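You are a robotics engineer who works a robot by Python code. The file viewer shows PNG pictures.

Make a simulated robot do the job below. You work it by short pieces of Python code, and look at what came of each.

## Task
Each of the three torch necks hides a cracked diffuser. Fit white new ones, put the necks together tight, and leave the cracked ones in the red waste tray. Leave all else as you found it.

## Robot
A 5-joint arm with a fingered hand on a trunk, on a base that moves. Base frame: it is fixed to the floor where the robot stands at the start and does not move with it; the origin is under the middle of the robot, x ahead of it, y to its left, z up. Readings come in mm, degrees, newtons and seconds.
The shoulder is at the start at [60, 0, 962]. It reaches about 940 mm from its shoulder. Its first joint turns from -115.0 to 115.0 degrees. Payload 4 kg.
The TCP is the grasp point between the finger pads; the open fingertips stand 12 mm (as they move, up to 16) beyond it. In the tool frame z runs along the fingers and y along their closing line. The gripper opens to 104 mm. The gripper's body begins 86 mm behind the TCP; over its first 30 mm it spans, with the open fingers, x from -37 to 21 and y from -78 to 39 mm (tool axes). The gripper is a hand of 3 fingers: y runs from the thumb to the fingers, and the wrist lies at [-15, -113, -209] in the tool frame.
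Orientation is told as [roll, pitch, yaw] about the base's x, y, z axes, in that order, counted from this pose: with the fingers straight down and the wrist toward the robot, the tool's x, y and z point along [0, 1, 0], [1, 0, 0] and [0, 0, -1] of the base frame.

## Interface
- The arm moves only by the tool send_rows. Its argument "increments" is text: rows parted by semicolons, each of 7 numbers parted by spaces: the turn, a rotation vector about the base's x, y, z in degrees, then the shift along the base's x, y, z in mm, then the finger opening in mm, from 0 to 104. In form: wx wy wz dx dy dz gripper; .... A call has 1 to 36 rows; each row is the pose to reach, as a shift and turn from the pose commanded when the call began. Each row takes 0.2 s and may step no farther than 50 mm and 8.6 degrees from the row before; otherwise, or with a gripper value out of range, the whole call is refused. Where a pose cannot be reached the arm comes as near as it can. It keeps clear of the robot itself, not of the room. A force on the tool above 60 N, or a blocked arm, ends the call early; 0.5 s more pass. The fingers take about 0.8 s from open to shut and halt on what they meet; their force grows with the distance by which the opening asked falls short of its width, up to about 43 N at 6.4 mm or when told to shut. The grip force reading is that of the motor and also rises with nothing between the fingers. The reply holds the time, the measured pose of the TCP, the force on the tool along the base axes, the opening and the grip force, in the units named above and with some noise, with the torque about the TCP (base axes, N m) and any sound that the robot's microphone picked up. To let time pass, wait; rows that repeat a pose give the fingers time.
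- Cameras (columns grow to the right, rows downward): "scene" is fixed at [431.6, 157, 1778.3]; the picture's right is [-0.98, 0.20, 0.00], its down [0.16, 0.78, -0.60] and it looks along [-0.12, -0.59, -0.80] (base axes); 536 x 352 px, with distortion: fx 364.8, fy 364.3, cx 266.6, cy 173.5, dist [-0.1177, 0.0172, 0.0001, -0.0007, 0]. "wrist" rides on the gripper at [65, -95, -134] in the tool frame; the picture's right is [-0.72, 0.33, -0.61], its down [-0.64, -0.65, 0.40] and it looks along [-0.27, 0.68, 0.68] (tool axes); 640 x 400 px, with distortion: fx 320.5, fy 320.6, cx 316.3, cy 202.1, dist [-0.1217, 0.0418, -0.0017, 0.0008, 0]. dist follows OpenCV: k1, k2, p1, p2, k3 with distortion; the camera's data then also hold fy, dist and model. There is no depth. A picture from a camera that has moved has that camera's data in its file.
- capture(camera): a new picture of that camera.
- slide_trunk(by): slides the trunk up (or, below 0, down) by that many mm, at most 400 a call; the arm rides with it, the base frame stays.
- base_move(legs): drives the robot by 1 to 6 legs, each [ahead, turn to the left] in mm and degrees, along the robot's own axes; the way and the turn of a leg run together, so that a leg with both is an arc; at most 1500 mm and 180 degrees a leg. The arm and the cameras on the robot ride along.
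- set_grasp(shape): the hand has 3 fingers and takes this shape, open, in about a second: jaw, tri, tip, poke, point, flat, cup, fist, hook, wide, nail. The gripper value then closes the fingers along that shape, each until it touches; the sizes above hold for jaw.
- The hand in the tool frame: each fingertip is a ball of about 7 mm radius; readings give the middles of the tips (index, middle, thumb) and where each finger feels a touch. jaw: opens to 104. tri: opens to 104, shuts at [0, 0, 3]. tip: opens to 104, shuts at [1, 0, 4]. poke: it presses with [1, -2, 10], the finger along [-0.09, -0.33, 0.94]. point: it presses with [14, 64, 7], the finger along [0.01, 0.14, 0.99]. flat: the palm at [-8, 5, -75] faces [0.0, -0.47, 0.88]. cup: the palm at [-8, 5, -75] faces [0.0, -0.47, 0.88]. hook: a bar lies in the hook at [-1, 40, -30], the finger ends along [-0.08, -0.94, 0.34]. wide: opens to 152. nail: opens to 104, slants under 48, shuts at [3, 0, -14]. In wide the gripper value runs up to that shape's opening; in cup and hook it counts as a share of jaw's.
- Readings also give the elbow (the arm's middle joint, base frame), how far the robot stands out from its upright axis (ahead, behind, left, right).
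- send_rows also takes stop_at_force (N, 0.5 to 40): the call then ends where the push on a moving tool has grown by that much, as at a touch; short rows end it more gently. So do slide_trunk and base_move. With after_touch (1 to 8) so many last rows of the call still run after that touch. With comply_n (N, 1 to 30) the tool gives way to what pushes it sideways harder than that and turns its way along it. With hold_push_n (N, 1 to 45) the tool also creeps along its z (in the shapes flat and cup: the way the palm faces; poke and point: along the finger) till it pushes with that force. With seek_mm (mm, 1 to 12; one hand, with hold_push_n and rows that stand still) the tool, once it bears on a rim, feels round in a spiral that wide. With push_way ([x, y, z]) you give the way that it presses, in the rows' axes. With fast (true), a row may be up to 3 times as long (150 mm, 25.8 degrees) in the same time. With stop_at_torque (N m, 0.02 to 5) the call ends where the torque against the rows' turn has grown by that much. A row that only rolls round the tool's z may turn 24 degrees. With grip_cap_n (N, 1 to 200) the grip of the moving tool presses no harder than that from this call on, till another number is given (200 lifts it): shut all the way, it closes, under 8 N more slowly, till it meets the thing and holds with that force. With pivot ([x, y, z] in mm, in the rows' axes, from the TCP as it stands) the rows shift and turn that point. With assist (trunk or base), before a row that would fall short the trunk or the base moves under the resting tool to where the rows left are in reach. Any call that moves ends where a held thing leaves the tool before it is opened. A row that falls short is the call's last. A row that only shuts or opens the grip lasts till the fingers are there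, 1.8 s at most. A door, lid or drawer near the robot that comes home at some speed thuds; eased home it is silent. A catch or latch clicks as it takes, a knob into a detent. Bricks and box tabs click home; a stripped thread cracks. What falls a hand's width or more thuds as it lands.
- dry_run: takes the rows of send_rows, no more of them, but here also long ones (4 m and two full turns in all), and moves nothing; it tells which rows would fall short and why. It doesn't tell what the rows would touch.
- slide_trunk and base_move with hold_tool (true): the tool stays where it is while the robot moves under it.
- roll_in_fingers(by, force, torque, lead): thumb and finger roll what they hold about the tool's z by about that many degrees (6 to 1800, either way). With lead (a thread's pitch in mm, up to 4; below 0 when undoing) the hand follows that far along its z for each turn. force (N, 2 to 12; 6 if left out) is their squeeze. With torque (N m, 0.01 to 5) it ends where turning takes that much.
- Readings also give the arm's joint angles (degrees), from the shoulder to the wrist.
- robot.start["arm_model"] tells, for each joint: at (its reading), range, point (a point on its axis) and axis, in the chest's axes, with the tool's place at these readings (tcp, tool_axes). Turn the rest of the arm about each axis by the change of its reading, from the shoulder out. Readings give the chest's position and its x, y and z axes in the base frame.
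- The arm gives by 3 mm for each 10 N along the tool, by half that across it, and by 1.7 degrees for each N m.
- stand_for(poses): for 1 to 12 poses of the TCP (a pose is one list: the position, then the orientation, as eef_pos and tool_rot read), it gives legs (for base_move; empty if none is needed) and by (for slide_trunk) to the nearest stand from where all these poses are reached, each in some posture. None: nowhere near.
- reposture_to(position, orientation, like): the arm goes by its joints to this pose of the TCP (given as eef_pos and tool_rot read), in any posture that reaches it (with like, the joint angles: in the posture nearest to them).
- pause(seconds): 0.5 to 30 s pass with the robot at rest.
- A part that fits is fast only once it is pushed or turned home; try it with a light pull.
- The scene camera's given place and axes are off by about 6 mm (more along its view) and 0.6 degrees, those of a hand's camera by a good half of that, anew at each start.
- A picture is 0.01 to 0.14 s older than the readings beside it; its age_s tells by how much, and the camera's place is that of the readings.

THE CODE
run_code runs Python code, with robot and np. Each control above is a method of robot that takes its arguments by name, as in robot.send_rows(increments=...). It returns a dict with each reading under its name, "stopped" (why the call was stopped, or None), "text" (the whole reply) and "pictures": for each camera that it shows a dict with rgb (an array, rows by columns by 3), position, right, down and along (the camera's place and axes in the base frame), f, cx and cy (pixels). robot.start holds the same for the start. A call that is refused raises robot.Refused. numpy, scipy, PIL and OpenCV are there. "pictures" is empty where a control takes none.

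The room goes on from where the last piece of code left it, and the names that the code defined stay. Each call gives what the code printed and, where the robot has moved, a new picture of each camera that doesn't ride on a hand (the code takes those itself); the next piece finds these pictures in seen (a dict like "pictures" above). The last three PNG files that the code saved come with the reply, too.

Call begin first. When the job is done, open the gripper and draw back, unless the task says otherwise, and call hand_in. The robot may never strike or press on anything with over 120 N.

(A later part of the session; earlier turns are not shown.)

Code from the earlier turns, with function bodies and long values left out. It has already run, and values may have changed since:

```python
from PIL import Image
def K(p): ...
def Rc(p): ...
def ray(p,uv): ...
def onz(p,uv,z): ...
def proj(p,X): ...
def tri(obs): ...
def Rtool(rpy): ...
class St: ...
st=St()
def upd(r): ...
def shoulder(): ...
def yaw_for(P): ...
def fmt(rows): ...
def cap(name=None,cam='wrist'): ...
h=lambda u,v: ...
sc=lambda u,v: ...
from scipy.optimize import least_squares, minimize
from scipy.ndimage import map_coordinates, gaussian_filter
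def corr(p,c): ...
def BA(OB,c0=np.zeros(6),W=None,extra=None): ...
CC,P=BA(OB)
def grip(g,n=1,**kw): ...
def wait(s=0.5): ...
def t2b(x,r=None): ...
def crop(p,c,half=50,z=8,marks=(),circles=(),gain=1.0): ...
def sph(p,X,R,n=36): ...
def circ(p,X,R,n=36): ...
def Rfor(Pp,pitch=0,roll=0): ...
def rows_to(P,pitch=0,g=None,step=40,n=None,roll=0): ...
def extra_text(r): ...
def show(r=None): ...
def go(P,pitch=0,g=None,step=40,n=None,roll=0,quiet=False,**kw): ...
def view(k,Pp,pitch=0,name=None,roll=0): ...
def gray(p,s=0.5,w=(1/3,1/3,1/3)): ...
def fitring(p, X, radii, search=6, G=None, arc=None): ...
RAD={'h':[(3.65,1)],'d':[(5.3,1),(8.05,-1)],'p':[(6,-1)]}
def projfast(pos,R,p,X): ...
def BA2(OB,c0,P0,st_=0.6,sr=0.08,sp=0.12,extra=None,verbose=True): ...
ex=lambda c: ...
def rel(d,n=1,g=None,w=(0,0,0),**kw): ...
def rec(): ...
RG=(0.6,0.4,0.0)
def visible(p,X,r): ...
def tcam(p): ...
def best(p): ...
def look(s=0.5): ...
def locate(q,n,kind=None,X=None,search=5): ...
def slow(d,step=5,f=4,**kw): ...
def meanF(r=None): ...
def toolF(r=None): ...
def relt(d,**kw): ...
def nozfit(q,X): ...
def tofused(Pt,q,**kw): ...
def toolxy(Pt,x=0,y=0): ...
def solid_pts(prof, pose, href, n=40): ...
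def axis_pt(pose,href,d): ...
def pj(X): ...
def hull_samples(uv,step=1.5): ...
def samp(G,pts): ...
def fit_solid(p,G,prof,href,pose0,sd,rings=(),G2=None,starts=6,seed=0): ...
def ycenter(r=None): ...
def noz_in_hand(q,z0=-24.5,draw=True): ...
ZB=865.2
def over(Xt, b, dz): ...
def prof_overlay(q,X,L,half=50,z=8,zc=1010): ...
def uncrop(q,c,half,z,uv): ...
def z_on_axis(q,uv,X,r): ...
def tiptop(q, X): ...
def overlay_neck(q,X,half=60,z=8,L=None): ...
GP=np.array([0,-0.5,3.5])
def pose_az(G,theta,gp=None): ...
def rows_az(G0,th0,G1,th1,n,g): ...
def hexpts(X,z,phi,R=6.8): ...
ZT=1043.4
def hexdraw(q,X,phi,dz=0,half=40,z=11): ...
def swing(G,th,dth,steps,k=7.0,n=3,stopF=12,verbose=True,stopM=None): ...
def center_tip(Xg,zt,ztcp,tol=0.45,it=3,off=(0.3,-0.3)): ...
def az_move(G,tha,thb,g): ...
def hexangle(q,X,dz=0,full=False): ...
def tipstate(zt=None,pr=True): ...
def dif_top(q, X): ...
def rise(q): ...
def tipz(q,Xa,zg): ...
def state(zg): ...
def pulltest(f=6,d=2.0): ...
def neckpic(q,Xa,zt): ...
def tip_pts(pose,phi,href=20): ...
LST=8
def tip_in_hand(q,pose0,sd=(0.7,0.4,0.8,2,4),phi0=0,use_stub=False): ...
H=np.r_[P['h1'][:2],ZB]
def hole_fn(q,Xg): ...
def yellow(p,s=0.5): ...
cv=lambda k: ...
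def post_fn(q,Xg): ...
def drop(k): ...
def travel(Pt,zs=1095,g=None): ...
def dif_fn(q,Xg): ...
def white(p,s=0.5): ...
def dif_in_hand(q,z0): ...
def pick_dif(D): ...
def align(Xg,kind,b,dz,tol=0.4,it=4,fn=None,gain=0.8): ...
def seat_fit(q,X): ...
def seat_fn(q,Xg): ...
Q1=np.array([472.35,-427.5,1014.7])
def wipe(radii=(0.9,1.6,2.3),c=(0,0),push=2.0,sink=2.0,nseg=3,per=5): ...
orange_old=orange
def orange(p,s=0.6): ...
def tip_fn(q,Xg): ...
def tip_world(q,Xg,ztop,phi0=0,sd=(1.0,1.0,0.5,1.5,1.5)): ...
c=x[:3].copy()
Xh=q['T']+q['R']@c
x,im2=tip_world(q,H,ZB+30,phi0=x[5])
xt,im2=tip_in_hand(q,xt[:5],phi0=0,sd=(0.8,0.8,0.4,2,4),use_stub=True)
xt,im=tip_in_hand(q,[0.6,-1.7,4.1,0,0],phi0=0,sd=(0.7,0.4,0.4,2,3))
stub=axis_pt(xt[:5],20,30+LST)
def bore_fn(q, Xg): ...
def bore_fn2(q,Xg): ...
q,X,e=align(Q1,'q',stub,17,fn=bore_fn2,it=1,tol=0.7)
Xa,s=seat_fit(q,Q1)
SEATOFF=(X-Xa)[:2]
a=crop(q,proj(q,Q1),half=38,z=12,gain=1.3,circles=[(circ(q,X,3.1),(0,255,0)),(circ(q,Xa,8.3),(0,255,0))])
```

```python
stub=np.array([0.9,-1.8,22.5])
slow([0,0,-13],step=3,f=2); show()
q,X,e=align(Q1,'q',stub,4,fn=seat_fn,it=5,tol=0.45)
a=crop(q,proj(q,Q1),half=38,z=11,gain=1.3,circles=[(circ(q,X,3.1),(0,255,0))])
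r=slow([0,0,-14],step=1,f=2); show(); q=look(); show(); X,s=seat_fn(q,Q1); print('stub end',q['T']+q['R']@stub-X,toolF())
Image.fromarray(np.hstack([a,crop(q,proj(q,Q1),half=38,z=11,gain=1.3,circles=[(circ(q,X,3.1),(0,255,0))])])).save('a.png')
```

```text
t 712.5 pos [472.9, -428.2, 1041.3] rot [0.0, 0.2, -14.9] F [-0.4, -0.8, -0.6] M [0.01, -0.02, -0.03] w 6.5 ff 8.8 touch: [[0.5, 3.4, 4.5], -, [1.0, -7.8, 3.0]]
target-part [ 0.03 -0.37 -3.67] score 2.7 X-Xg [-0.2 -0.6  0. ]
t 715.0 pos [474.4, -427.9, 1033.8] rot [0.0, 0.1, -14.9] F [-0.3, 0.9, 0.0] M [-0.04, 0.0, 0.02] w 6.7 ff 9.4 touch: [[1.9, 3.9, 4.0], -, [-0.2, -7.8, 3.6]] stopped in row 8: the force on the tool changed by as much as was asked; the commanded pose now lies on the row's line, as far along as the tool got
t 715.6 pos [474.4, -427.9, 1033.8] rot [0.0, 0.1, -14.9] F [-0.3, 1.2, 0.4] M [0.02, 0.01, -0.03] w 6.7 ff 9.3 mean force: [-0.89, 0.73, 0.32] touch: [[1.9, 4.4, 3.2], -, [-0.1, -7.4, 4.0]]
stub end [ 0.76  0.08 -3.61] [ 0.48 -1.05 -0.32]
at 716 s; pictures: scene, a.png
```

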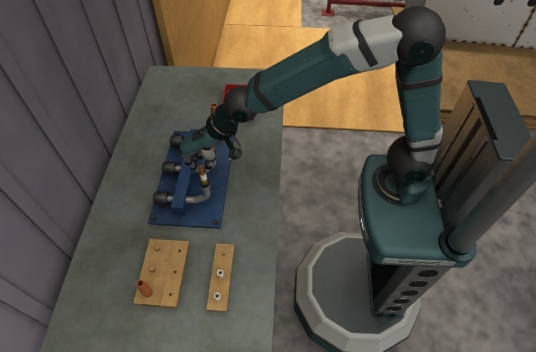

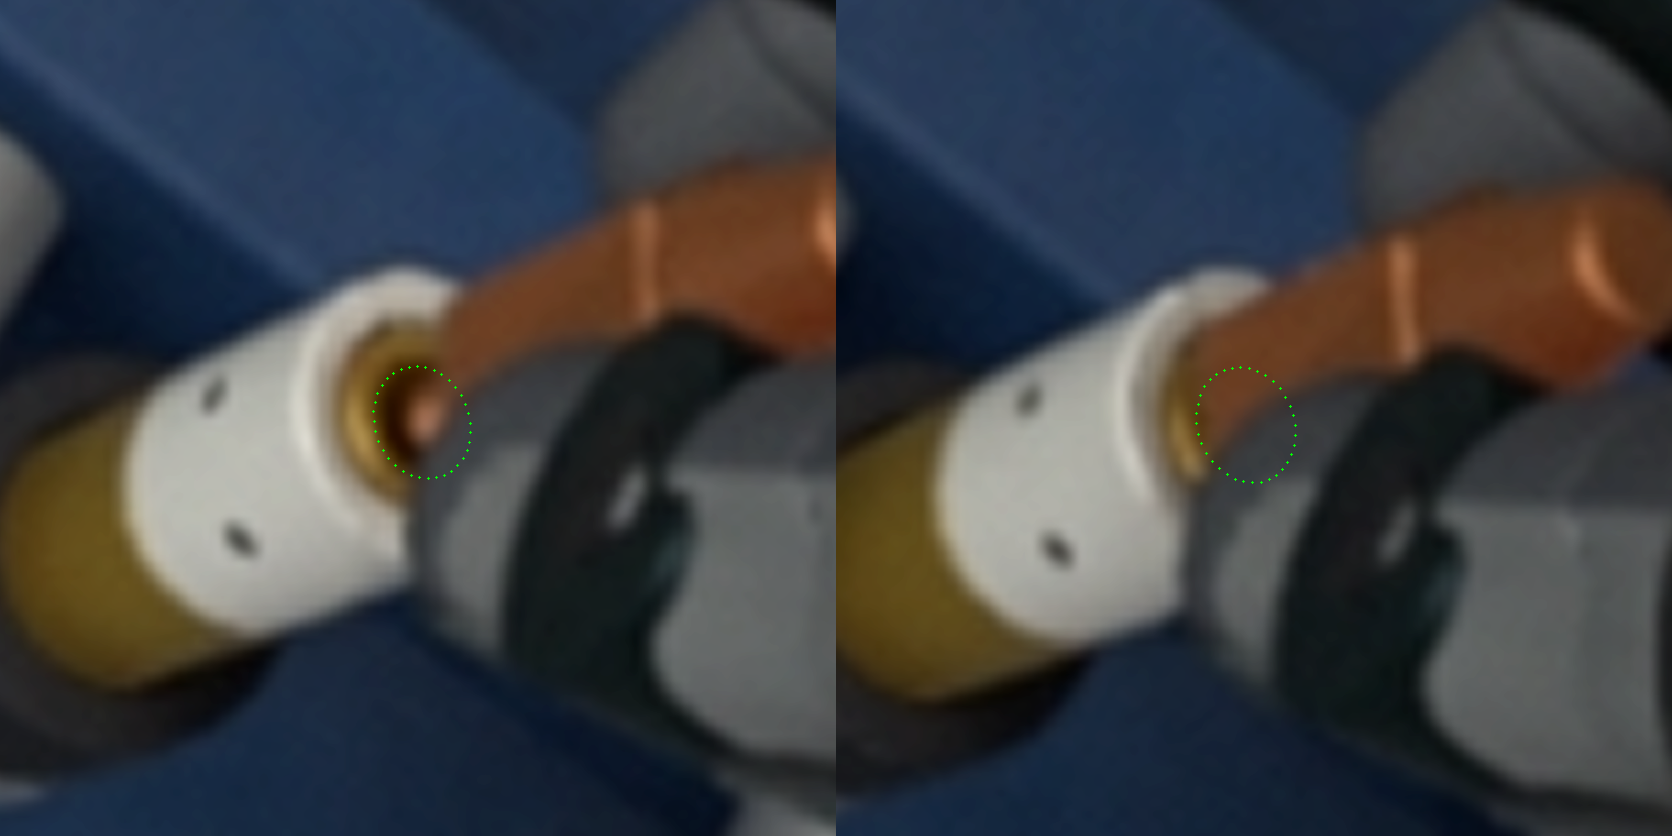

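```python
rel([-0.8,0.3,0]); r=upd(robot.send_rows(increments=fmt([[0,0,0,0,0,0,0]]*5),hold_push_n=2.0)); show(); q=look(); show(); X,s=seat_fn(q,Q1); print('stub end',q['T']+q['R']@stub-X,toolF())
grip(26); q=look(); show()
def orangeB(p,s=0.5): return orange_old(p,s)
def tiptop(q,X):
    o=q['position']; a0=np.arctan2(X[1]-o[1],X[0]-o[0]); arc=a0+np.linspace(-1.75,1.75,36)
    uv,s=fitring(q,X,RAD['t'],search=6,G=orange_old(q,0.5),arc=arc); return onz(q,uv,X[2]),s
N1=Q1.copy()
def state(zg):
    q=look(); Xa,s=seat_fn(q,N1); z,lat,s2=tipz(q,Xa,zg)
    e=q['R'].T@(Xa-q['T']); print('axis',Xa[:2],'in tool',e[:2],'tip z',round(z,2),'lat',round(lat,2),'scores',round(s,1),round(s2,1),'TCP z',round(q['T'][2],1))
    return q,Xa,z
def neckpic(q,Xa,zt): return crop(q,proj(q,np.r_[Xa[:2],1018]),half=55,z=8,gain=1.5,circles=[(circ(q,np.r_[Xa[:2]-SEATOFF,979.5],8.3),(0,255,0)),(circ(q,np.r_[Xa[:2],zt],3.8),(0,255,0))])
q,Xa,zt=state(1048.5)
Image.fromarray(neckpic(q,Xa,zt)).save('a.png')
```

```text
t 717.2 pos [474.2, -427.8, 1033.4] rot [0.0, 0.1, -14.9] F [0.0, 0.1, 3.1] M [-0.02, -0.03, 0.0] w 6.8 ff 8.7 mean force: [0.12, 0.27, 1.64] touch: [[0.7, 4.5, 3.6], -, [0.9, -7.8, 2.6]]
t 717.7 pos [474.2, -427.8, 1033.4] rot [0.0, 0.1, -14.9] F [-0.1, 0.3, 2.4] M [-0.02, -0.02, 0.03] w 6.8 ff 8.8 mean force: [0.41, 0.04, 2.59] touch: [[1.6, 4.3, 4.2], -, [-0.8, -8.3, 2.7]]
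stub end [ 0.51  0.19 -3.99] [ 0.14  0.38 -2.59]
t 720.3 pos [474.8, -427.6, 1032.2] rot [0.0, 0.2, -14.8] F [0.0, 0.9, 0.5] M [-0.02, 0.02, 0.02] w 27.0 ff 0.1 mean force: [-0.11, 0.3, 0.13]
axis [ 472.34 -427.31] in tool [-0.39 -2.52] tip z 1048.63 lat -0.29 scores 2.7 4.2 TCP z 1031.6
at 721 s; pictures: scene, a.png
```

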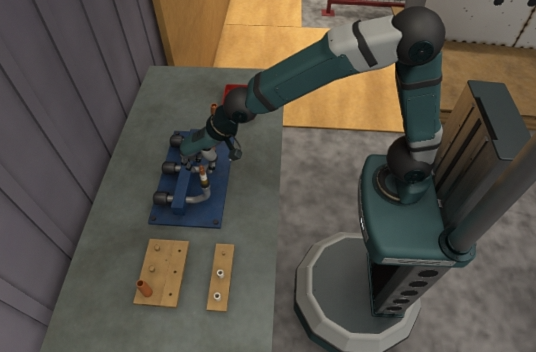

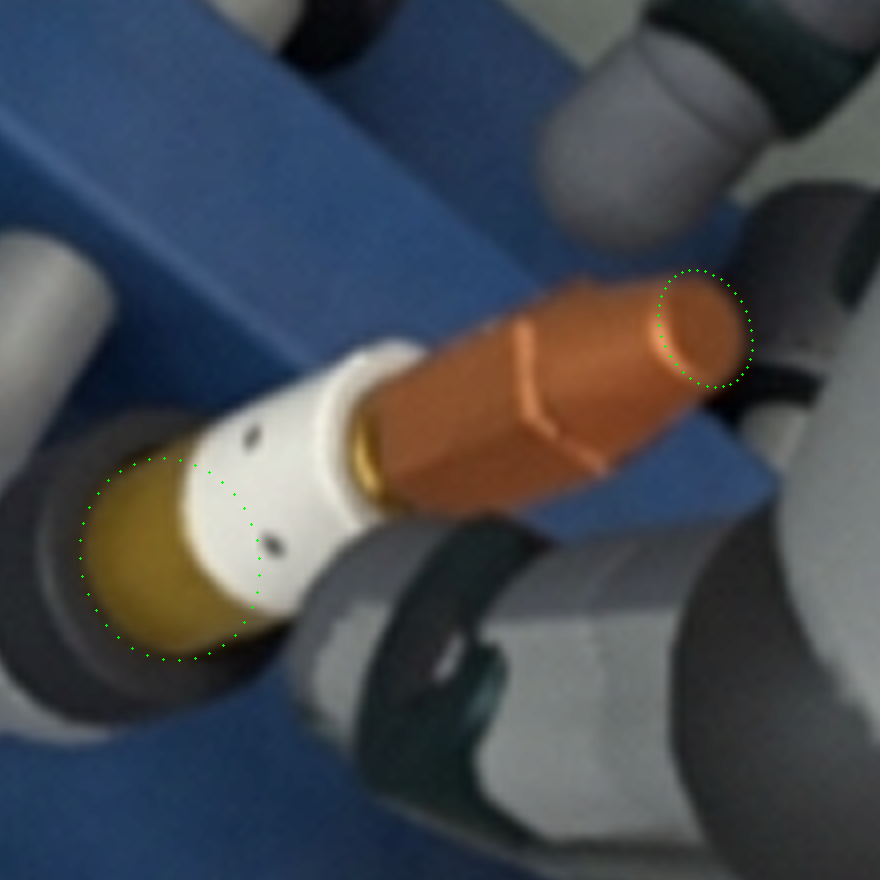

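```python
def center_axis(ztcp,off=(0.4,-0.8),tol=0.6,it=4):
    q,X,e=align(N1,'q',np.array([off[0],off[1],0.]),ztcp-N1[2],fn=seat_fn,it=it,tol=tol); return q
center_axis(1046.3); q,Xa,zt=state(zt)
for i in range(2):
    r=upd(robot.roll_in_fingers(by=200,force=9)); show()
    grip(24); q,Xa,zt=state(zt-0.4)
Image.fromarray(neckpic(q,Xa,zt)).save('a.png')
```

```text
target-part [ -1.77  -0.12 -16.86] score 2.7 X-Xg [0.14 0.36 0.  ]
target-part [  0.39  -0.82 -32.84] score 2.7 X-Xg [-0.76  0.75  0.  ]
target-part [ -0.52   0.95 -31.98] score 2.7 X-Xg [-0.81  0.83  0.  ]
target-part [  0.26  -0.77 -32.44] score 2.7 X-Xg [-1.05 -0.22  0.  ]
target-part [  0.67   0.16 -32.91] score 2.7 X-Xg [-0.72 -0.06  0.  ]
axis [ 471.62 -427.45] in tool [ 0.83 -0.1 ] tip z 1049.13 lat -0.01 scores 2.7 4.9 TCP z 1047.6
t 739.8 pos [471.8, -428.2, 1046.8] rot [0.0, 0.2, -14.9] F [-0.4, -0.3, 0.3] M [0.0, -0.01, 0.0] w 9.7 ff 0.1 mean force: [1.44, -1.16, 0.81] fingers rolled: 209.0 strokes: 5
axis [ 471.42 -427.92] in tool [ 0.33 -0.54] tip z 1048.0 lat 0.53 scores 2.7 4.8 TCP z 1047.5
t 754.7 pos [471.9, -428.2, 1046.8] rot [0.0, 0.2, -14.9] F [0.3, -1.5, 0.7] M [0.02, 0.03, -0.01] w 14.0 ff 0.0 mean force: [-0.37, -0.09, 0.02] fingers rolled: 200.0 strokes: 5
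axis [ 471.56 -427.59] in tool [ 0.69 -0.49] tip z 1047.4 lat 0.23 scores 2.7 4.8 TCP z 1047.4
at 756 s; pictures: scene, a.png
```

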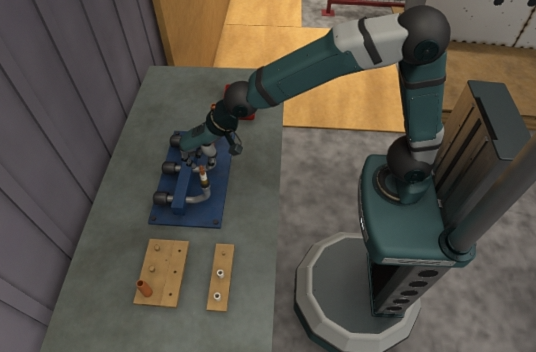

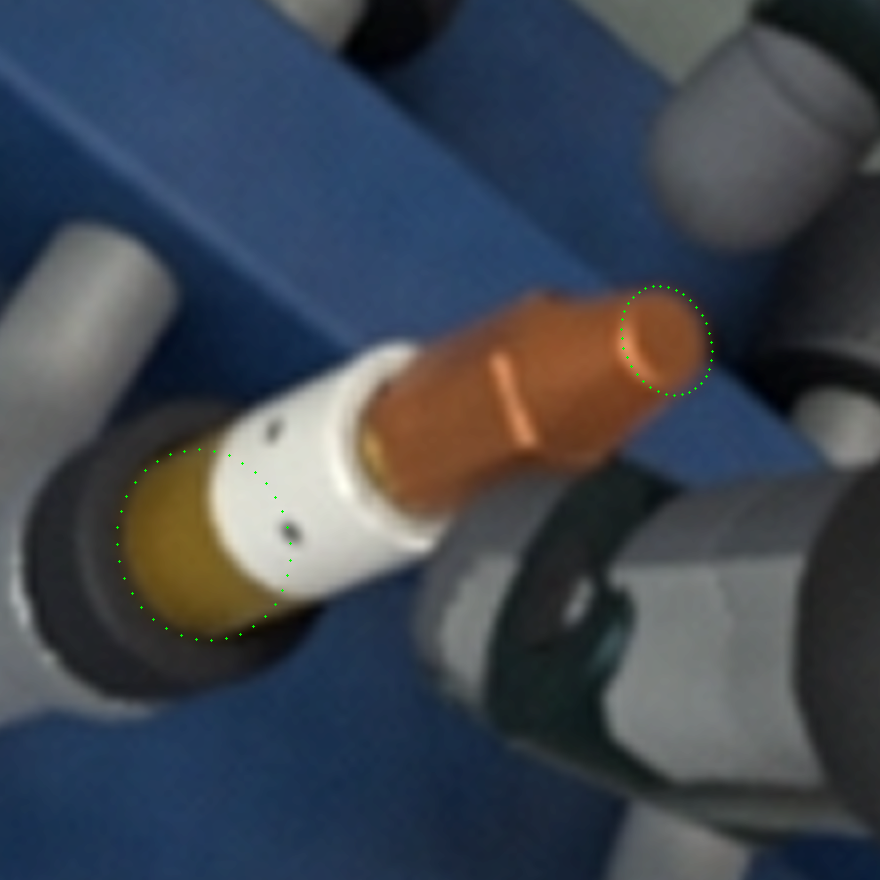

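```python
rel([0,0,-3.0]); q,Xa,zt=state(zt)
for i in range(5):
    z0=zt; r=upd(robot.roll_in_fingers(by=240,force=9)); show()
    grip(24); q,Xa,zt=state(zt-0.5); X,s=tiptop(q,np.r_[Xa[:2],zt-1.2]); phi,Xc,s2=hexangle(q,X,dz=zt-1.2-ZT,full=True); print('phi',phi,round(s2))
    if z0-zt<0.25 and r['stopped']: break
Image.fromarray(np.hstack([neckpic(q,Xa,zt),hexdraw(q,Xc,phi,dz=zt-1.2-ZT)])).save('a.png')
```

```text
axis [ 472.08 -427.74] in tool [ 0.62 -0.59] tip z 1047.44 lat 0.18 scores 2.7 4.9 TCP z 1044.1
t 774.0 pos [472.7, -428.2, 1043.5] rot [0.0, 0.2, -14.8] F [-1.0, -0.4, 0.5] M [0.01, 0.02, -0.01] w 9.5 ff 0.1 mean force: [0.51, -0.44, 0.6] fingers rolled: 256.0 strokes: 7
axis [ 472.16 -427.57] in tool [ 0.33 -0.46] tip z 1046.6 lat 0.02 scores 2.7 4.9 TCP z 1044.0
phi 12.0 31
t 788.3 pos [472.4, -428.4, 1043.7] rot [0.0, 0.2, -14.9] F [0.2, -0.4, 0.1] M [-0.02, -0.02, -0.02] w 1.8 ff 0.1 mean force: [1.57, -0.85, 0.87] fingers rolled: 242.0 strokes: 5
axis [ 472.16 -427.62] in tool [ 0.34 -0.27] tip z 1045.96 lat 0.1 scores 2.7 4.9 TCP z 1044.2
phi 34.0 34
t 797.0 pos [472.4, -428.3, 1043.7] rot [0.0, 0.2, -14.9] F [-1.0, -0.6, -0.5] M [0.04, 0.01, 0.01] w 13.4 ff 0.0 mean force: [0.09, -0.2, 0.23] fingers rolled: 99.0 strokes: 2 stopped: it turns too hard, or the strokes slip, at about 0.03 N m
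axis [ 472.14 -427.69] in tool [ 0.26 -0.26] tip z 1045.34 lat 0.24 scores 2.7 4.8 TCP z 1044.2
phi 2.0 35
t 811.6 pos [472.4, -428.5, 1043.7] rot [0.0, 0.2, -14.9] F [-0.6, -0.1, -0.4] M [-0.03, -0.02, 0.01] w 12.3 ff 0.1 mean force: [0.77, -0.34, 0.28] fingers rolled: 220.0 strokes: 5 stopped: it turns too hard, or the strokes slip, at about 0.05 N m
axis [ 472.32 -427.57] in tool [ 0.43 -0.12] tip z 1044.78 lat -0.05 scores 2.7 4.8 TCP z 1044.2
phi 48.0 34
t 820.5 pos [472.5, -428.2, 1043.7] rot [0.0, 0.2, -14.9] F [0.6, -0.1, 0.7] M [0.01, -0.02, -0.03] w 12.0 ff 0.0 mean force: [0.35, -0.26, 0.07] fingers rolled: 51.0 strokes: 2 stopped: it turns too hard, or the strokes slip, at about 0.08 N m
axis [ 472.03 -427.73] in tool [ 0.24 -0.37] tip z 1044.8 lat 0.3 scores 2.7 4.8 TCP z 1044.2
phi 48.0 33
at 822 s; pictures: scene, a.png
```

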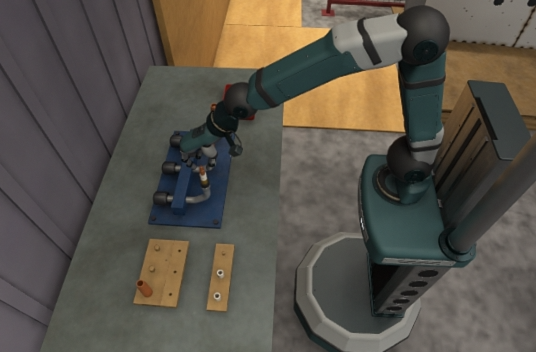

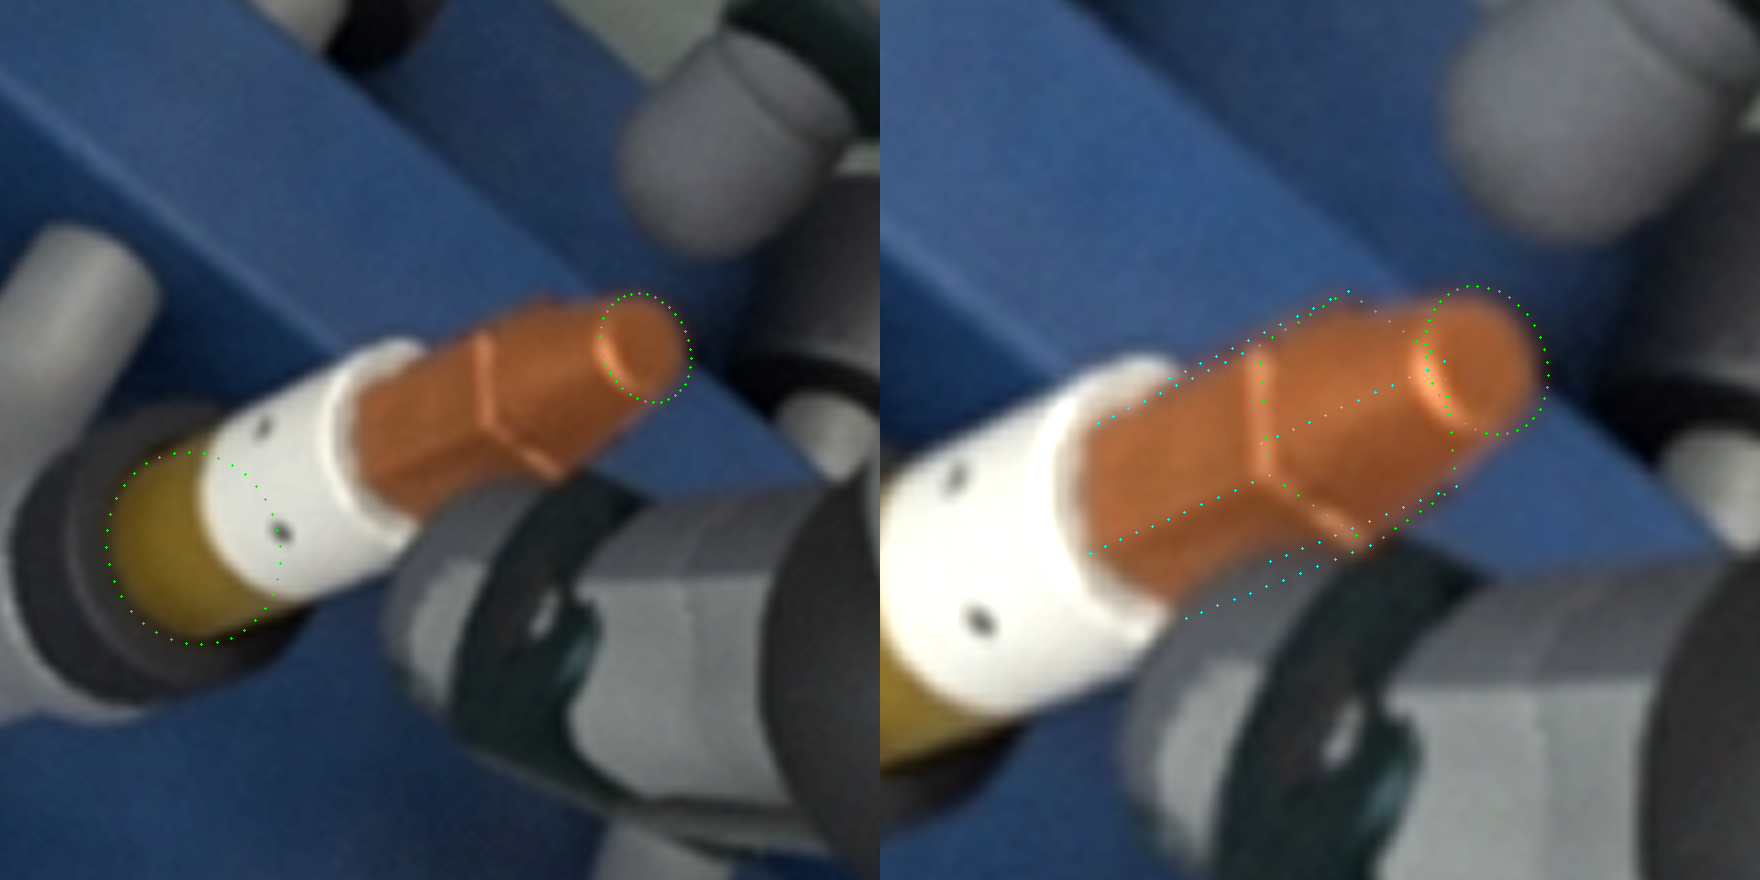

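```python
grip(28); center_axis(1028.0,off=(0.2,-0.5))
G=np.r_[N1[:2],1024.5]; th0=yaw_for(G)
def hexnow(zt=None):
    zt=ZT+0.2 if zt is None else zt
    q=look(); X,s=tiptop(q,np.r_[N1[:2],zt]); phi,Xc,s2=hexangle(q,X,dz=zt-ZT,full=True); print('phi',phi,'alpha',round((phi-th0+30)%60-30,1),round(s2),'in tool',q['R'].T@(Xc-q['T'])); return q,Xc,phi
q,Xc,phi=hexnow(); a=hexdraw(q,Xc,phi)
th=az_move(G,th0,th0+7,28)
grip(0,grip_cap_n=36); r=wait(); show(); print(toolF(),r['fingertips'])
th,log=swing(G,th,-5,9,stopM=0.22)
grip(28); th=az_move(G,th,th0,28)
q,Xc,phi=hexnow(); Image.fromarray(np.hstack([a,hexdraw(q,Xc,phi)])).save('a.png')
```

```text
target-part [  0.16   0.11 -29.46] score 2.7 X-Xg [-0.23 -0.17  0.  ]
target-part [  1.51  -0.1  -13.45] score 2.7 X-Xg [-0.53 -0.27  0.  ]
target-part [ -1.1    0.5  -12.41] score 2.7 X-Xg [-0.6   0.61  0.  ]
target-part [  0.15   0.12 -12.88] score 2.6 X-Xg [ 0.05 -0.45  0.  ]
phi 44.0 alpha -1.3 45 in tool [ -0.74   1.05 -16.03]
t 829.9 pos [470.9, -426.9, 1027.7] rot [-4.8, 0.0, -8.0] F [0.2, -0.3, 0.6] M [0.0, -0.09, -0.03] w 2.9 ff 35.4 mean force: [1.3, -0.43, 0.01] touch: [[0.4, 5.6, 4.3], -, [0.1, -6.2, 1.8]]
[-0.24  1.35  0.01] [[1.2, 9.4, 4.4], [-9.5, -3.7, -56.8], [-0.5, -10.7, 1.9]]
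2 [-1.5, -0.1, -12.8] F [-0.15  2.19 -2.51] M [ 0.01 -0.08  0.01] 2.9 35.9 [1.2, 9.4, 4.4] [-0.5, -10.7, 1.9] []
-3 [2.0, -0.1, -17.8] F [-0.84  2.61 -3.42] M [-0.05 -0.07  0.07] 2.9 36.7 [1.0, 7.3, 4.2] [-0.3, -11.2, 1.7] []
-8 [5.6, 0.2, -22.7] F [-0.66  1.91 -1.92] M [-0.06 -0.03  0.08] 2.9 36.2 [1.0, 7.3, 4.2] [-2.6, -11.3, 2.3] []
-13 [9.2, -0.1, -27.7] F [-0.65  0.61 -0.58] M [-0.08  0.    0.07] 2.9 36.2 [1.0, 7.3, 4.2] [-1.6, -11.2, 1.5] []
-18 [12.8, -0.1, -32.6] F [-1.04  0.11  0.58] M [-0.09  0.04  0.09] 2.7 35.8 [1.0, 7.3, 4.2] [-1.6, -11.2, 1.5] []
-23 [16.9, 0.0, -37.6] F [-1.57 -0.22  0.05] M [-0.12  0.03  0.11] 2.7 35.9 [0.2, 8.4, 3.6] [-1.6, -11.2, 1.5] []
-28 [21.3, 0.1, -42.6] F [-0.37 -1.64 -0.07] M [-0.13  0.01  0.12] 2.7 36.0 [1.0, 9.2, 3.4] [-0.2, -11.0, 2.3] []
-33 [26.4, 0.1, -47.6] F [-0.06 -1.72 -0.82] M [-0.11 -0.01  0.12] 2.6 36.0 [1.0, 9.2, 3.4] [-0.2, -11.0, 2.3] []
-38 [32.3, 0.1, -52.6] F [-0.15 -1.76 -0.05] M [-0.12  0.01  0.12] 2.6 36.0 [1.0, 9.2, 3.4] [1.5, -10.8, 2.1] []
phi 18.0 alpha -27.3 39 in tool [ -0.48  -0.38 -16.23]
at 848 s; pictures: scene, a.png
```

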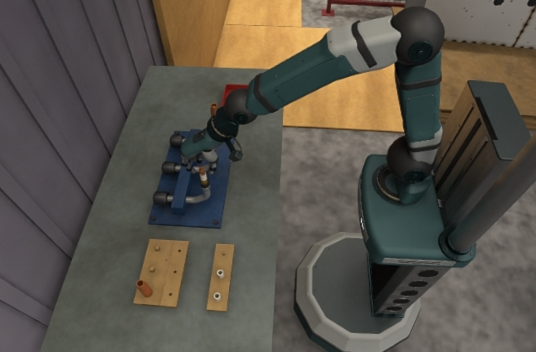

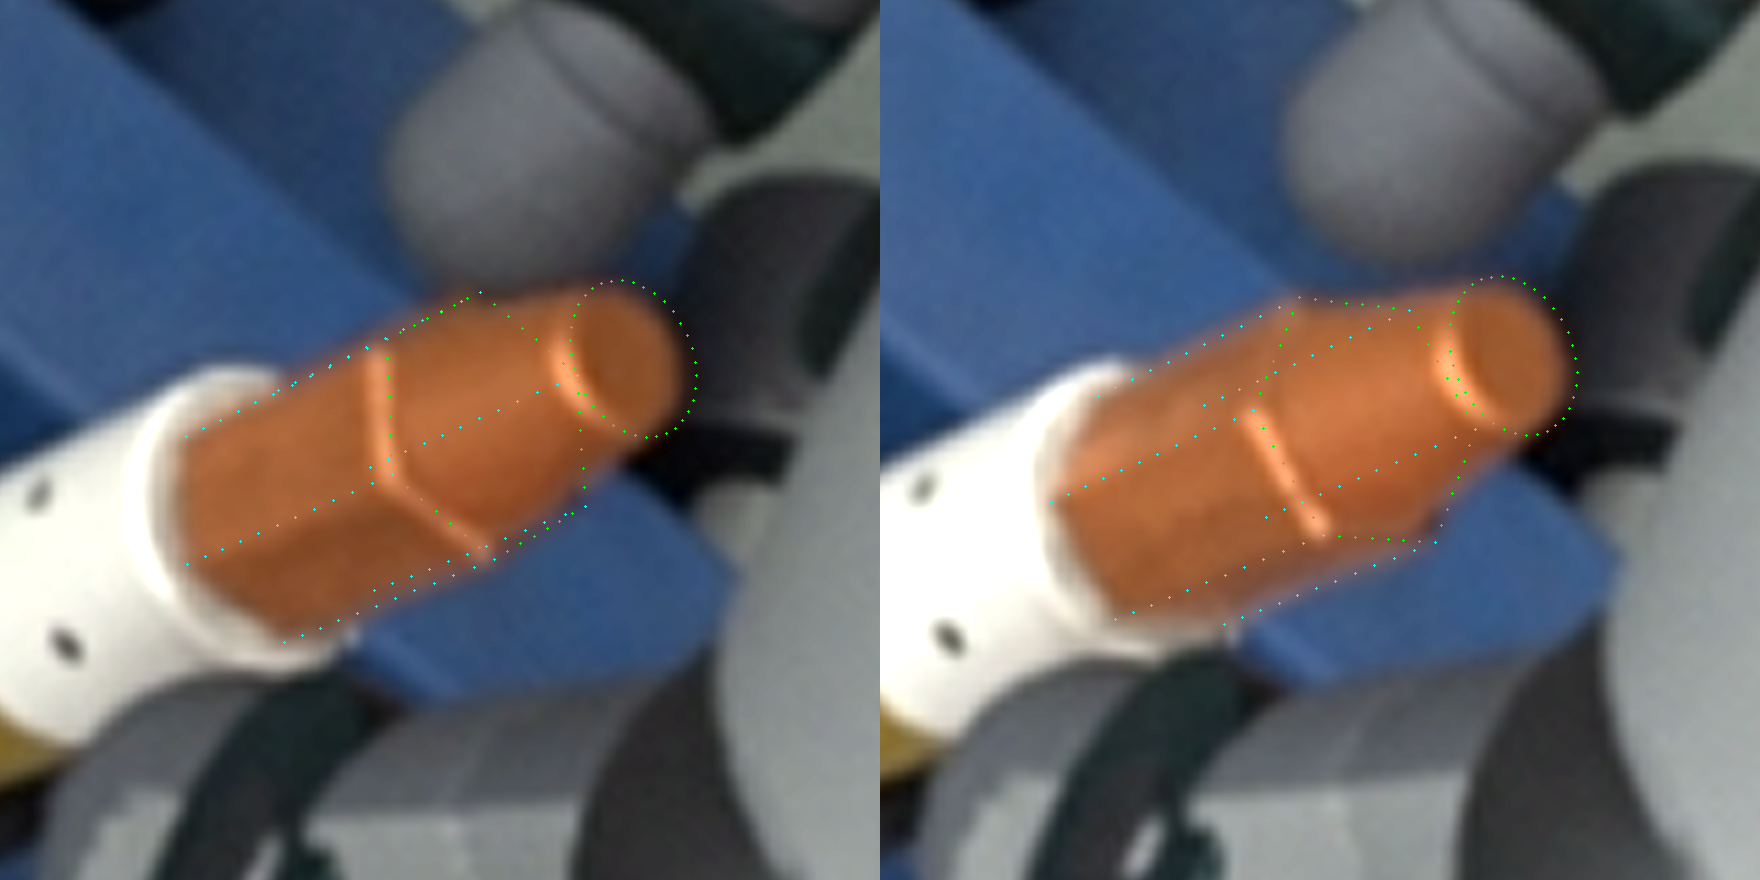

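```python
th=az_move(G,th0,th0+37,28); q=look(); show(); print('axis in world vs grip point',(seat_fn(q,N1)[0]-(q['T']+q['R']@GP))[:2])
grip(0,grip_cap_n=36); r=wait(); show(); print(toolF(),r['fingertips'])
th,log=swing(G,th,-5,11,stopM=0.19)
grip(28); th=az_move(G,th,th0,28)
q,Xc,phi=hexnow(); Image.fromarray(hexdraw(q,Xc,phi)).save('a.png')
```

```text
t 850.9 pos [472.0, -425.9, 1028.5] rot [-29.9, 0.0, 21.9] F [0.3, -0.1, 0.8] M [0.0, -0.02, -0.01] w 27.2 ff 0.1 mean force: [0.0, -0.02, -0.2]
axis in world vs grip point [0.05 0.62]
t 853.1 pos [471.6, -424.4, 1026.9] rot [-29.9, -0.2, 22.0] F [-0.5, -2.9, 0.1] M [-0.01, -0.12, 0.01] w 2.5 ff 36.8 mean force: [-0.04, -2.1, 0.35] touch: [[1.4, 4.9, 4.4], -, [0.0, -5.8, 1.5]]
[-1.85 -0.82  0.66] [[0.6, 9.0, 4.9], [-8.4, -3.4, -56.6], [-0.6, -10.8, 2.1]]
32 [-24.7, -0.1, 17.2] F [-1.06  0.   -1.35] M [ 0.02 -0.09  0.02] 2.4 35.9 [1.2, 9.2, 3.6] [-0.6, -10.8, 2.1] []
27 [-20.4, -0.3, 12.4] F [-0.46  1.3  -1.81] M [-0.01 -0.07  0.08] 1.9 36.2 [1.2, 9.2, 3.6] [-1.2, -10.7, 1.2] []
22 [-16.0, -0.2, 7.3] F [-0.27  1.14 -1.55] M [-0.04 -0.12  0.1 ] 1.8 35.8 [1.2, 9.2, 3.6] [-2.3, -11.2, 2.1] []
17 [-12.1, -0.2, 2.4] F [ 0.62 -0.93 -1.07] M [-0.04 -0.14  0.12] 1.7 35.9 [0.4, 8.4, 3.7] [-2.3, -11.2, 2.1] []
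12 [-8.6, -0.1, -2.5] F [ 2.21  1.41 -1.73] M [-0.06 -0.14  0.12] 1.8 35.2 [0.8, 8.8, 3.7] [-2.3, -11.2, 2.1] []
7 [-4.9, 0.2, -7.6] F [ 0.18  0.34 -0.07] M [-0.08 -0.07  0.15] 1.9 35.9 [0.8, 8.8, 3.7] [-1.2, -11.4, 2.1] []
2 [-1.6, -0.2, -12.5] F [-0.58 -0.83 -1.04] M [-0.07 -0.04  0.17] 1.9 36.2 [1.0, 9.2, 4.7] [-1.2, -11.4, 2.1] []
-3 [1.9, 0.0, -17.6] F [-1.41 -1.17 -1.72] M [-0.1  -0.02  0.18] 1.9 36.2 [1.1, 9.1, 4.0] [-0.1, -11.4, 2.7] []
-8 [5.4, 0.2, -22.5] F [-1.37 -0.67 -1.72] M [-0.12 -0.01  0.2 ] 1.9 35.2 [1.1, 9.1, 4.0] [-0.1, -11.4, 2.7] []
phi 48.0 alpha 2.7 47 in tool [ -0.87   0.08 -16.41]
at 870 s; pictures: scene, a.png
```

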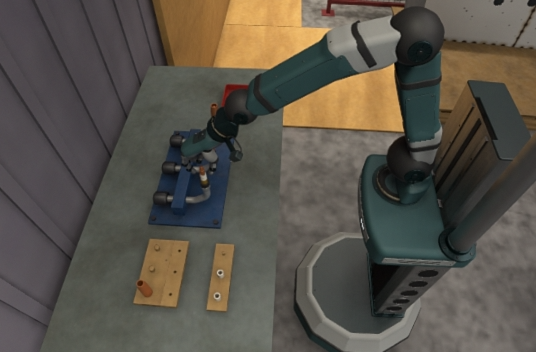

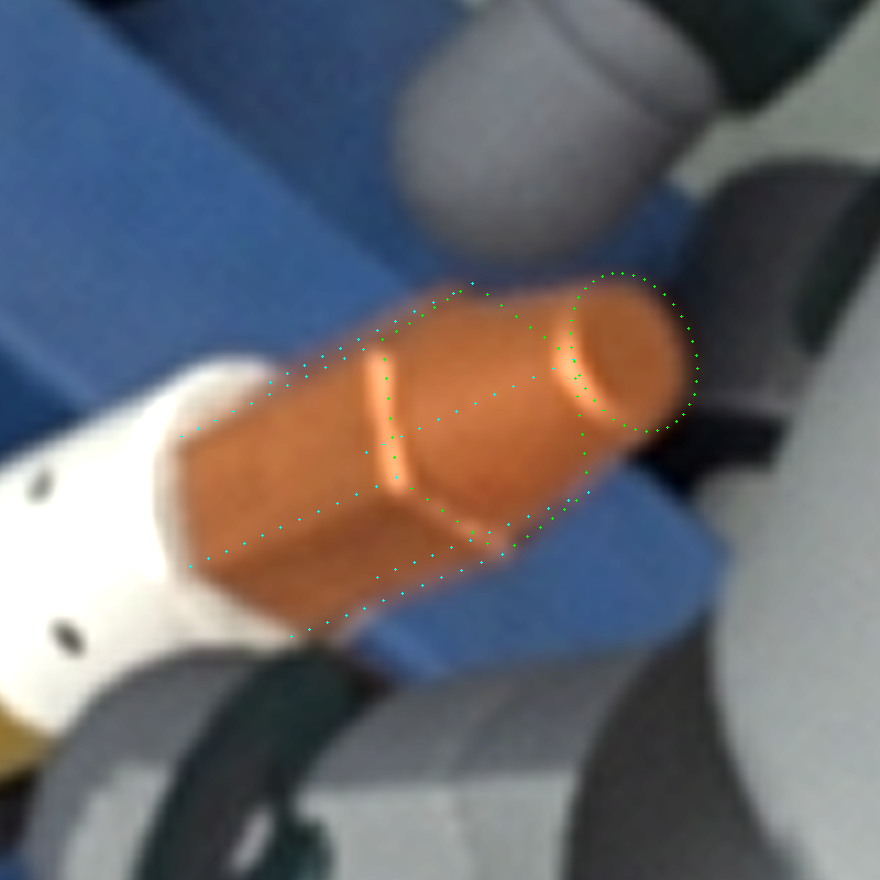

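```python
NOZ=[(0,9.6),(21,12.2),(68.5,12.2)]; LN=68.5
def noz_in_hand(q,z0=-24.5):
    f=np.array(q['r']['fingertips'])
    s=least_squares(lambda c:np.linalg.norm(f[:,:2]-c[:2],axis=1)-c[2]-np.array([0,0,0.7]),[0,0,16]); c=s.x
    Gm=0.5*orange_old(q)+0.5*orange(q)
    pose,sc_=fit_solid(q,Gm,NOZ,28,[c[0],c[1],z0+28,0,0],[1.5,0.7,2.0,3,3],rings=[(0,7.3,1)],G2=gray(q,0.5,RG),starts=3)
    print('tips centre',c,'pose',pose,'score',round(sc_),'top',axis_pt(pose,28,0),'bottom',axis_pt(pose,28,LN))
    im=crop(q,pj([0,0,10])[0],half=70,z=6,gain=1.6,circles=[(hull_samples(pj(solid_pts(NOZ,pose,28)))[0],(0,255,0)),(pj(solid_pts([(0,7.3)],pose,28)),(0,255,255))])
    return pose,im
def noz_fn(q,Xg):
    uv,s=fitring(q,Xg,RAD['n'],search=6,G=gray(q,0.5,RG)); return onz(q,uv,Xg[2]),s
def shape(s):
    upd(robot.set_grasp(shape=s)); st.g=104
def grab_nozzle(Xn,cap_=18):
    q,X,e=align(Xn,'n',np.array([0.3,0.6,0]),18,fn=noz_fn,it=2,tol=0.6)
    r=slow([e[0],e[1],e[2]-24],step=5,f=4); q=look(); show(); print('top in tool',q['R'].T@(X-q['T']))
    grip(0,grip_cap_n=cap_); wait(); q=look(); show(); print(toolF(),st.r['fingertips']); return q,X
slow([0,0,30],step=8,f=4); go([N1[0],N1[1],1110],step=25,quiet=True); shape('tri'); grip(44)
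travel(P['n2']+[0,0,20],zs=1110)
q,X=grab_nozzle(P['n2']); print(X)
r=rel([0,0,24],n=20,stop_at_force=18); show(); q=look(); show()
Image.fromarray(crop(q,proj(q,q['T']),half=80,z=6,gain=1.6)).save('a.png')
```

```text
t 877.3 pos [444.0, -531.1, 1067.7] rot [-0.1, 0.3, -26.7] F [-0.4, 0.0, -0.1] M [0.0, -0.02, -0.01] w 43.7 ff 0.0
target-part [ -1.28  -1.15 -19.36] score 5.8 X-Xg [-0.66  0.29  0.  ]
target-part [  0.73  -0.74 -20.32] score 6.0 X-Xg [-0.68 -0.46  0.  ]
target-part [ -0.72   1.2  -17.85] score 5.6 X-Xg [-0.92  0.47  0.  ]
t 882.7 pos [440.0, -532.1, 1023.5] rot [0.1, 0.2, -27.1] F [0.3, -0.1, 0.2] M [-0.03, 0.07, 0.01] w 43.7 ff 0.0 mean force: [-0.2, 0.04, -0.53]
top in tool [  0.11   1.73 -24.6 ]
t 885.9 pos [441.9, -533.5, 1023.4] rot [0.1, 0.2, -27.1] F [0.8, 1.2, 0.0] M [0.01, 0.03, 0.0] w 18.5 ff 16.5 mean force: [0.19, 1.17, 0.22] touch: [[6.3, 12.6, 3.2], [-6.8, 12.5, 3.3], [0.0, -9.0, 1.7]]
[ 1.13 -0.36 -0.22] [[8.8, 16.2, 4.1], [-9.3, 16.8, 4.7], [0.4, -13.8, 1.7]]
[ 442.47 -532.89 1048.4 ]
t 890.2 pos [442.9, -531.3, 1046.9] rot [0.1, 0.3, -27.1] F [0.5, 3.4, -13.4] M [0.0, -0.02, 0.0] w 12.8 ff 17.8 touch: [[6.0, 8.7, 2.6], [-7.7, 12.0, 5.0], [-0.8, -6.6, 1.5]]
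t 890.7 pos [442.9, -531.2, 1047.2] rot [0.1, 0.3, -27.0] F [0.4, 3.9, -14.0] M [0.06, -0.03, 0.03] w 12.8 ff 18.0 mean force: [0.59, 3.58, -13.96] touch: [[5.9, 9.0, 3.0], [-7.9, 12.7, 5.0], [0.8, -7.1, 2.0]]
at 891 s; pictures: scene, a.png
```

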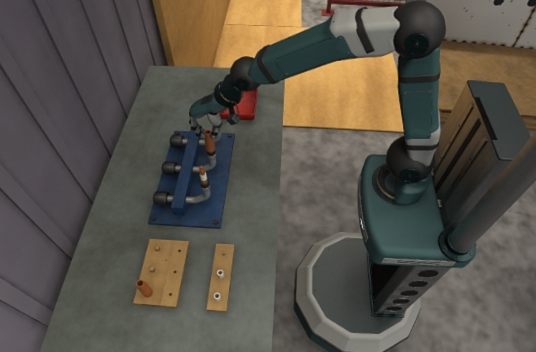

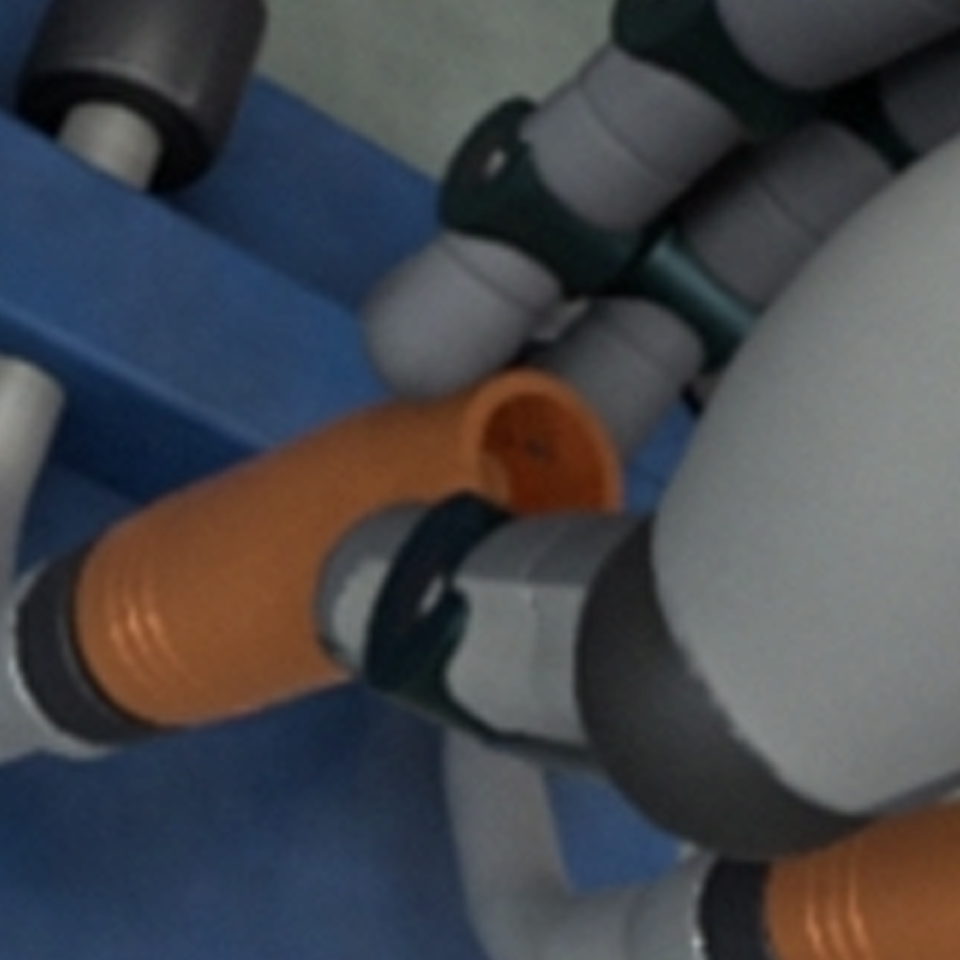

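```python
grip(44); go(P['n2']+[0,0,20],step=10,quiet=True)
q,X=grab_nozzle(P['n2']+[0,0,2],cap_=30); print(X)
r=rel([0,0,10],n=10,stop_at_force=26); show(); q=look(); show()
Image.fromarray(crop(q,proj(q,q['T']),half=80,z=6,gain=1.6)).save('a.png')
```

```text
target-part [  0.52  -2.82 -18.35] score 5.6 X-Xg [-1.26 -2.31  0.  ]
target-part [ -0.41  -0.4  -18.36] score 5.6 X-Xg [-1.27 -1.77  0.  ]
t 897.5 pos [443.5, -535.4, 1025.5] rot [0.0, 0.2, -27.2] F [0.3, -0.4, -0.1] M [0.01, -0.04, 0.0] w 44.2 ff 0.1 mean force: [0.1, 0.41, -0.14]
top in tool [  0.23  -2.52 -23.46]
t 900.4 pos [443.0, -535.5, 1025.3] rot [0.0, 0.1, -27.2] F [0.1, 2.5, 0.3] M [-0.01, -0.05, -0.04] w 12.5 ff 29.6 mean force: [-0.05, 1.82, -0.25] touch: [[7.1, 9.6, 3.7], [-6.9, 8.7, 5.7], [-0.1, -11.8, 2.0]]
[ 1.6  -0.88  0.25] [[10.1, 13.3, 3.3], [-10.2, 10.8, 2.6], [1.4, -16.8, 1.5]]
[ 442.12 -535.13 1050.4 ]
t 902.8 pos [442.9, -537.6, 1036.7] rot [-0.2, -0.3, -27.1] F [-1.9, -4.1, -1.3] M [0.0, -0.03, 0.0] w 10.6 ff 29.3 touch: [[7.2, 10.8, 4.6], [-2.9, 6.7, 8.0], [-0.1, -11.2, 1.9]] heard: pop
t 903.3 pos [442.4, -538.9, 1036.3] rot [-0.1, -0.3, -27.2] F [-2.0, -5.7, -2.9] M [-0.1, -0.04, -0.01] w 10.2 ff 30.3 mean force: [-0.82, -4.59, -1.17] touch: [[8.7, 9.4, 4.4], [-2.7, 7.4, 8.3], [0.1, -11.0, 1.4]]
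at 903 s; pictures: scene, a.png
```

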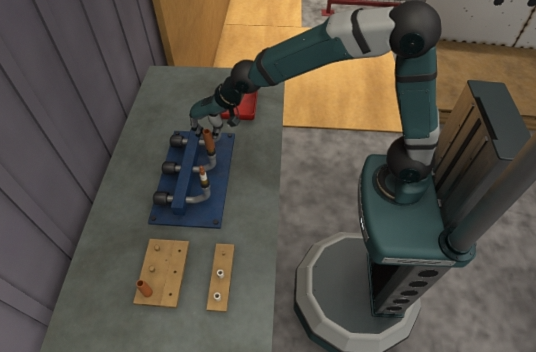

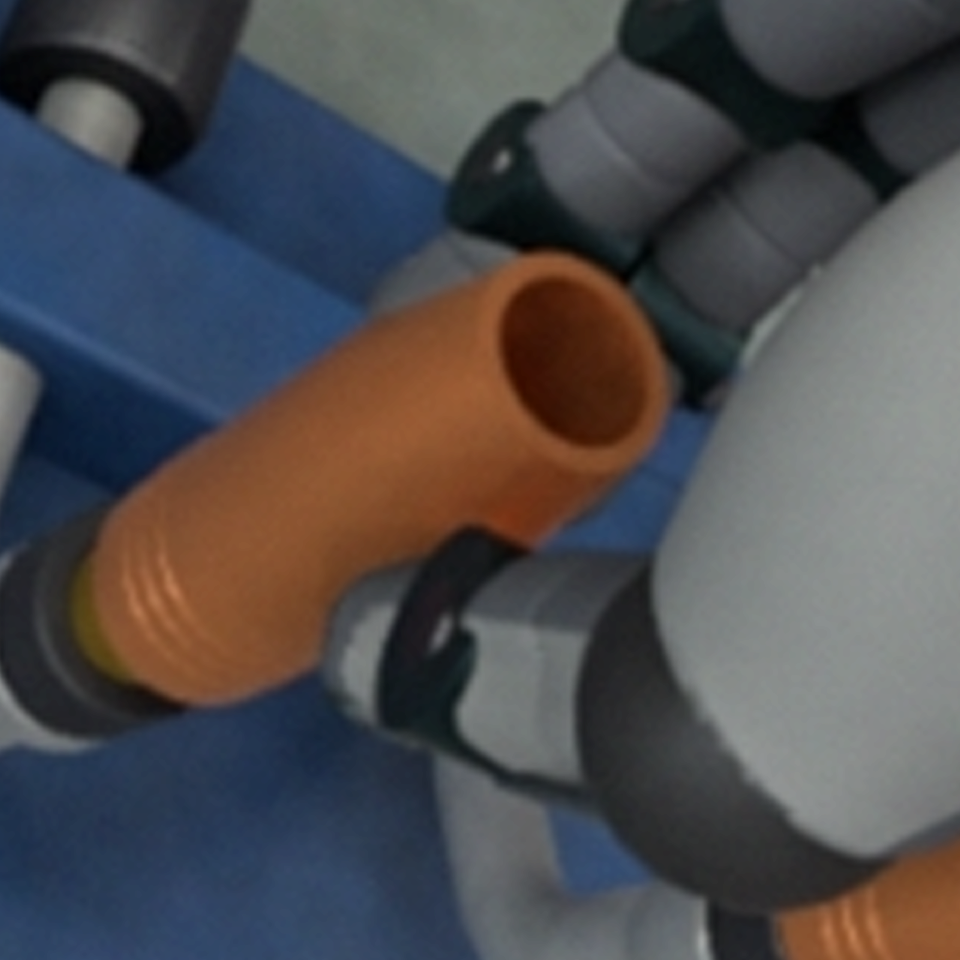

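```python
grip(44,grip_cap_n=12); show(); go(P['n2']+[0,0,30],step=8,quiet=True); q=look()
def noz_height(q,Xa,zg):
    X,s=noz_fn(q,np.r_[Xa[:2],zg]); return z_on_axis(q,proj(q,X),Xa,0),s
print([noz_height(q,P['n2'],z) for z in (1050,1055,1060)])
c=q['R'].T@(P['n2']+[0,0,8-28]-q['T'])
Image.fromarray(crop(q,proj(q,P['n2']-[0,0,20]),half=70,z=6,gain=1.6,circles=[(circ(q,P['n2']+[0,0,8],7.3),(0,255,0)),(circ(q,P['n2']+[0,0,8-LN],12.2),(0,255,0))])).save('a.png')
```

```text
t 905.1 pos [443.2, -538.0, 1036.2] rot [-0.2, -0.3, -27.2] F [-1.1, 0.7, 0.5] M [0.02, -0.01, 0.0] w 44.7 ff 0.1 mean force: [-1.6, -2.37, -0.5]
[((np.float64(1056.4501715284534), array(1.99)), np.float64(5.405875469340019)), ((np.float64(1056.4280293599634), array(1.99)), np.float64(5.723321965549154)), ((np.float64(1056.4463470342541), array(1.95)), np.float64(5.943888697302241))]
at 907 s; pictures: scene, a.png
```

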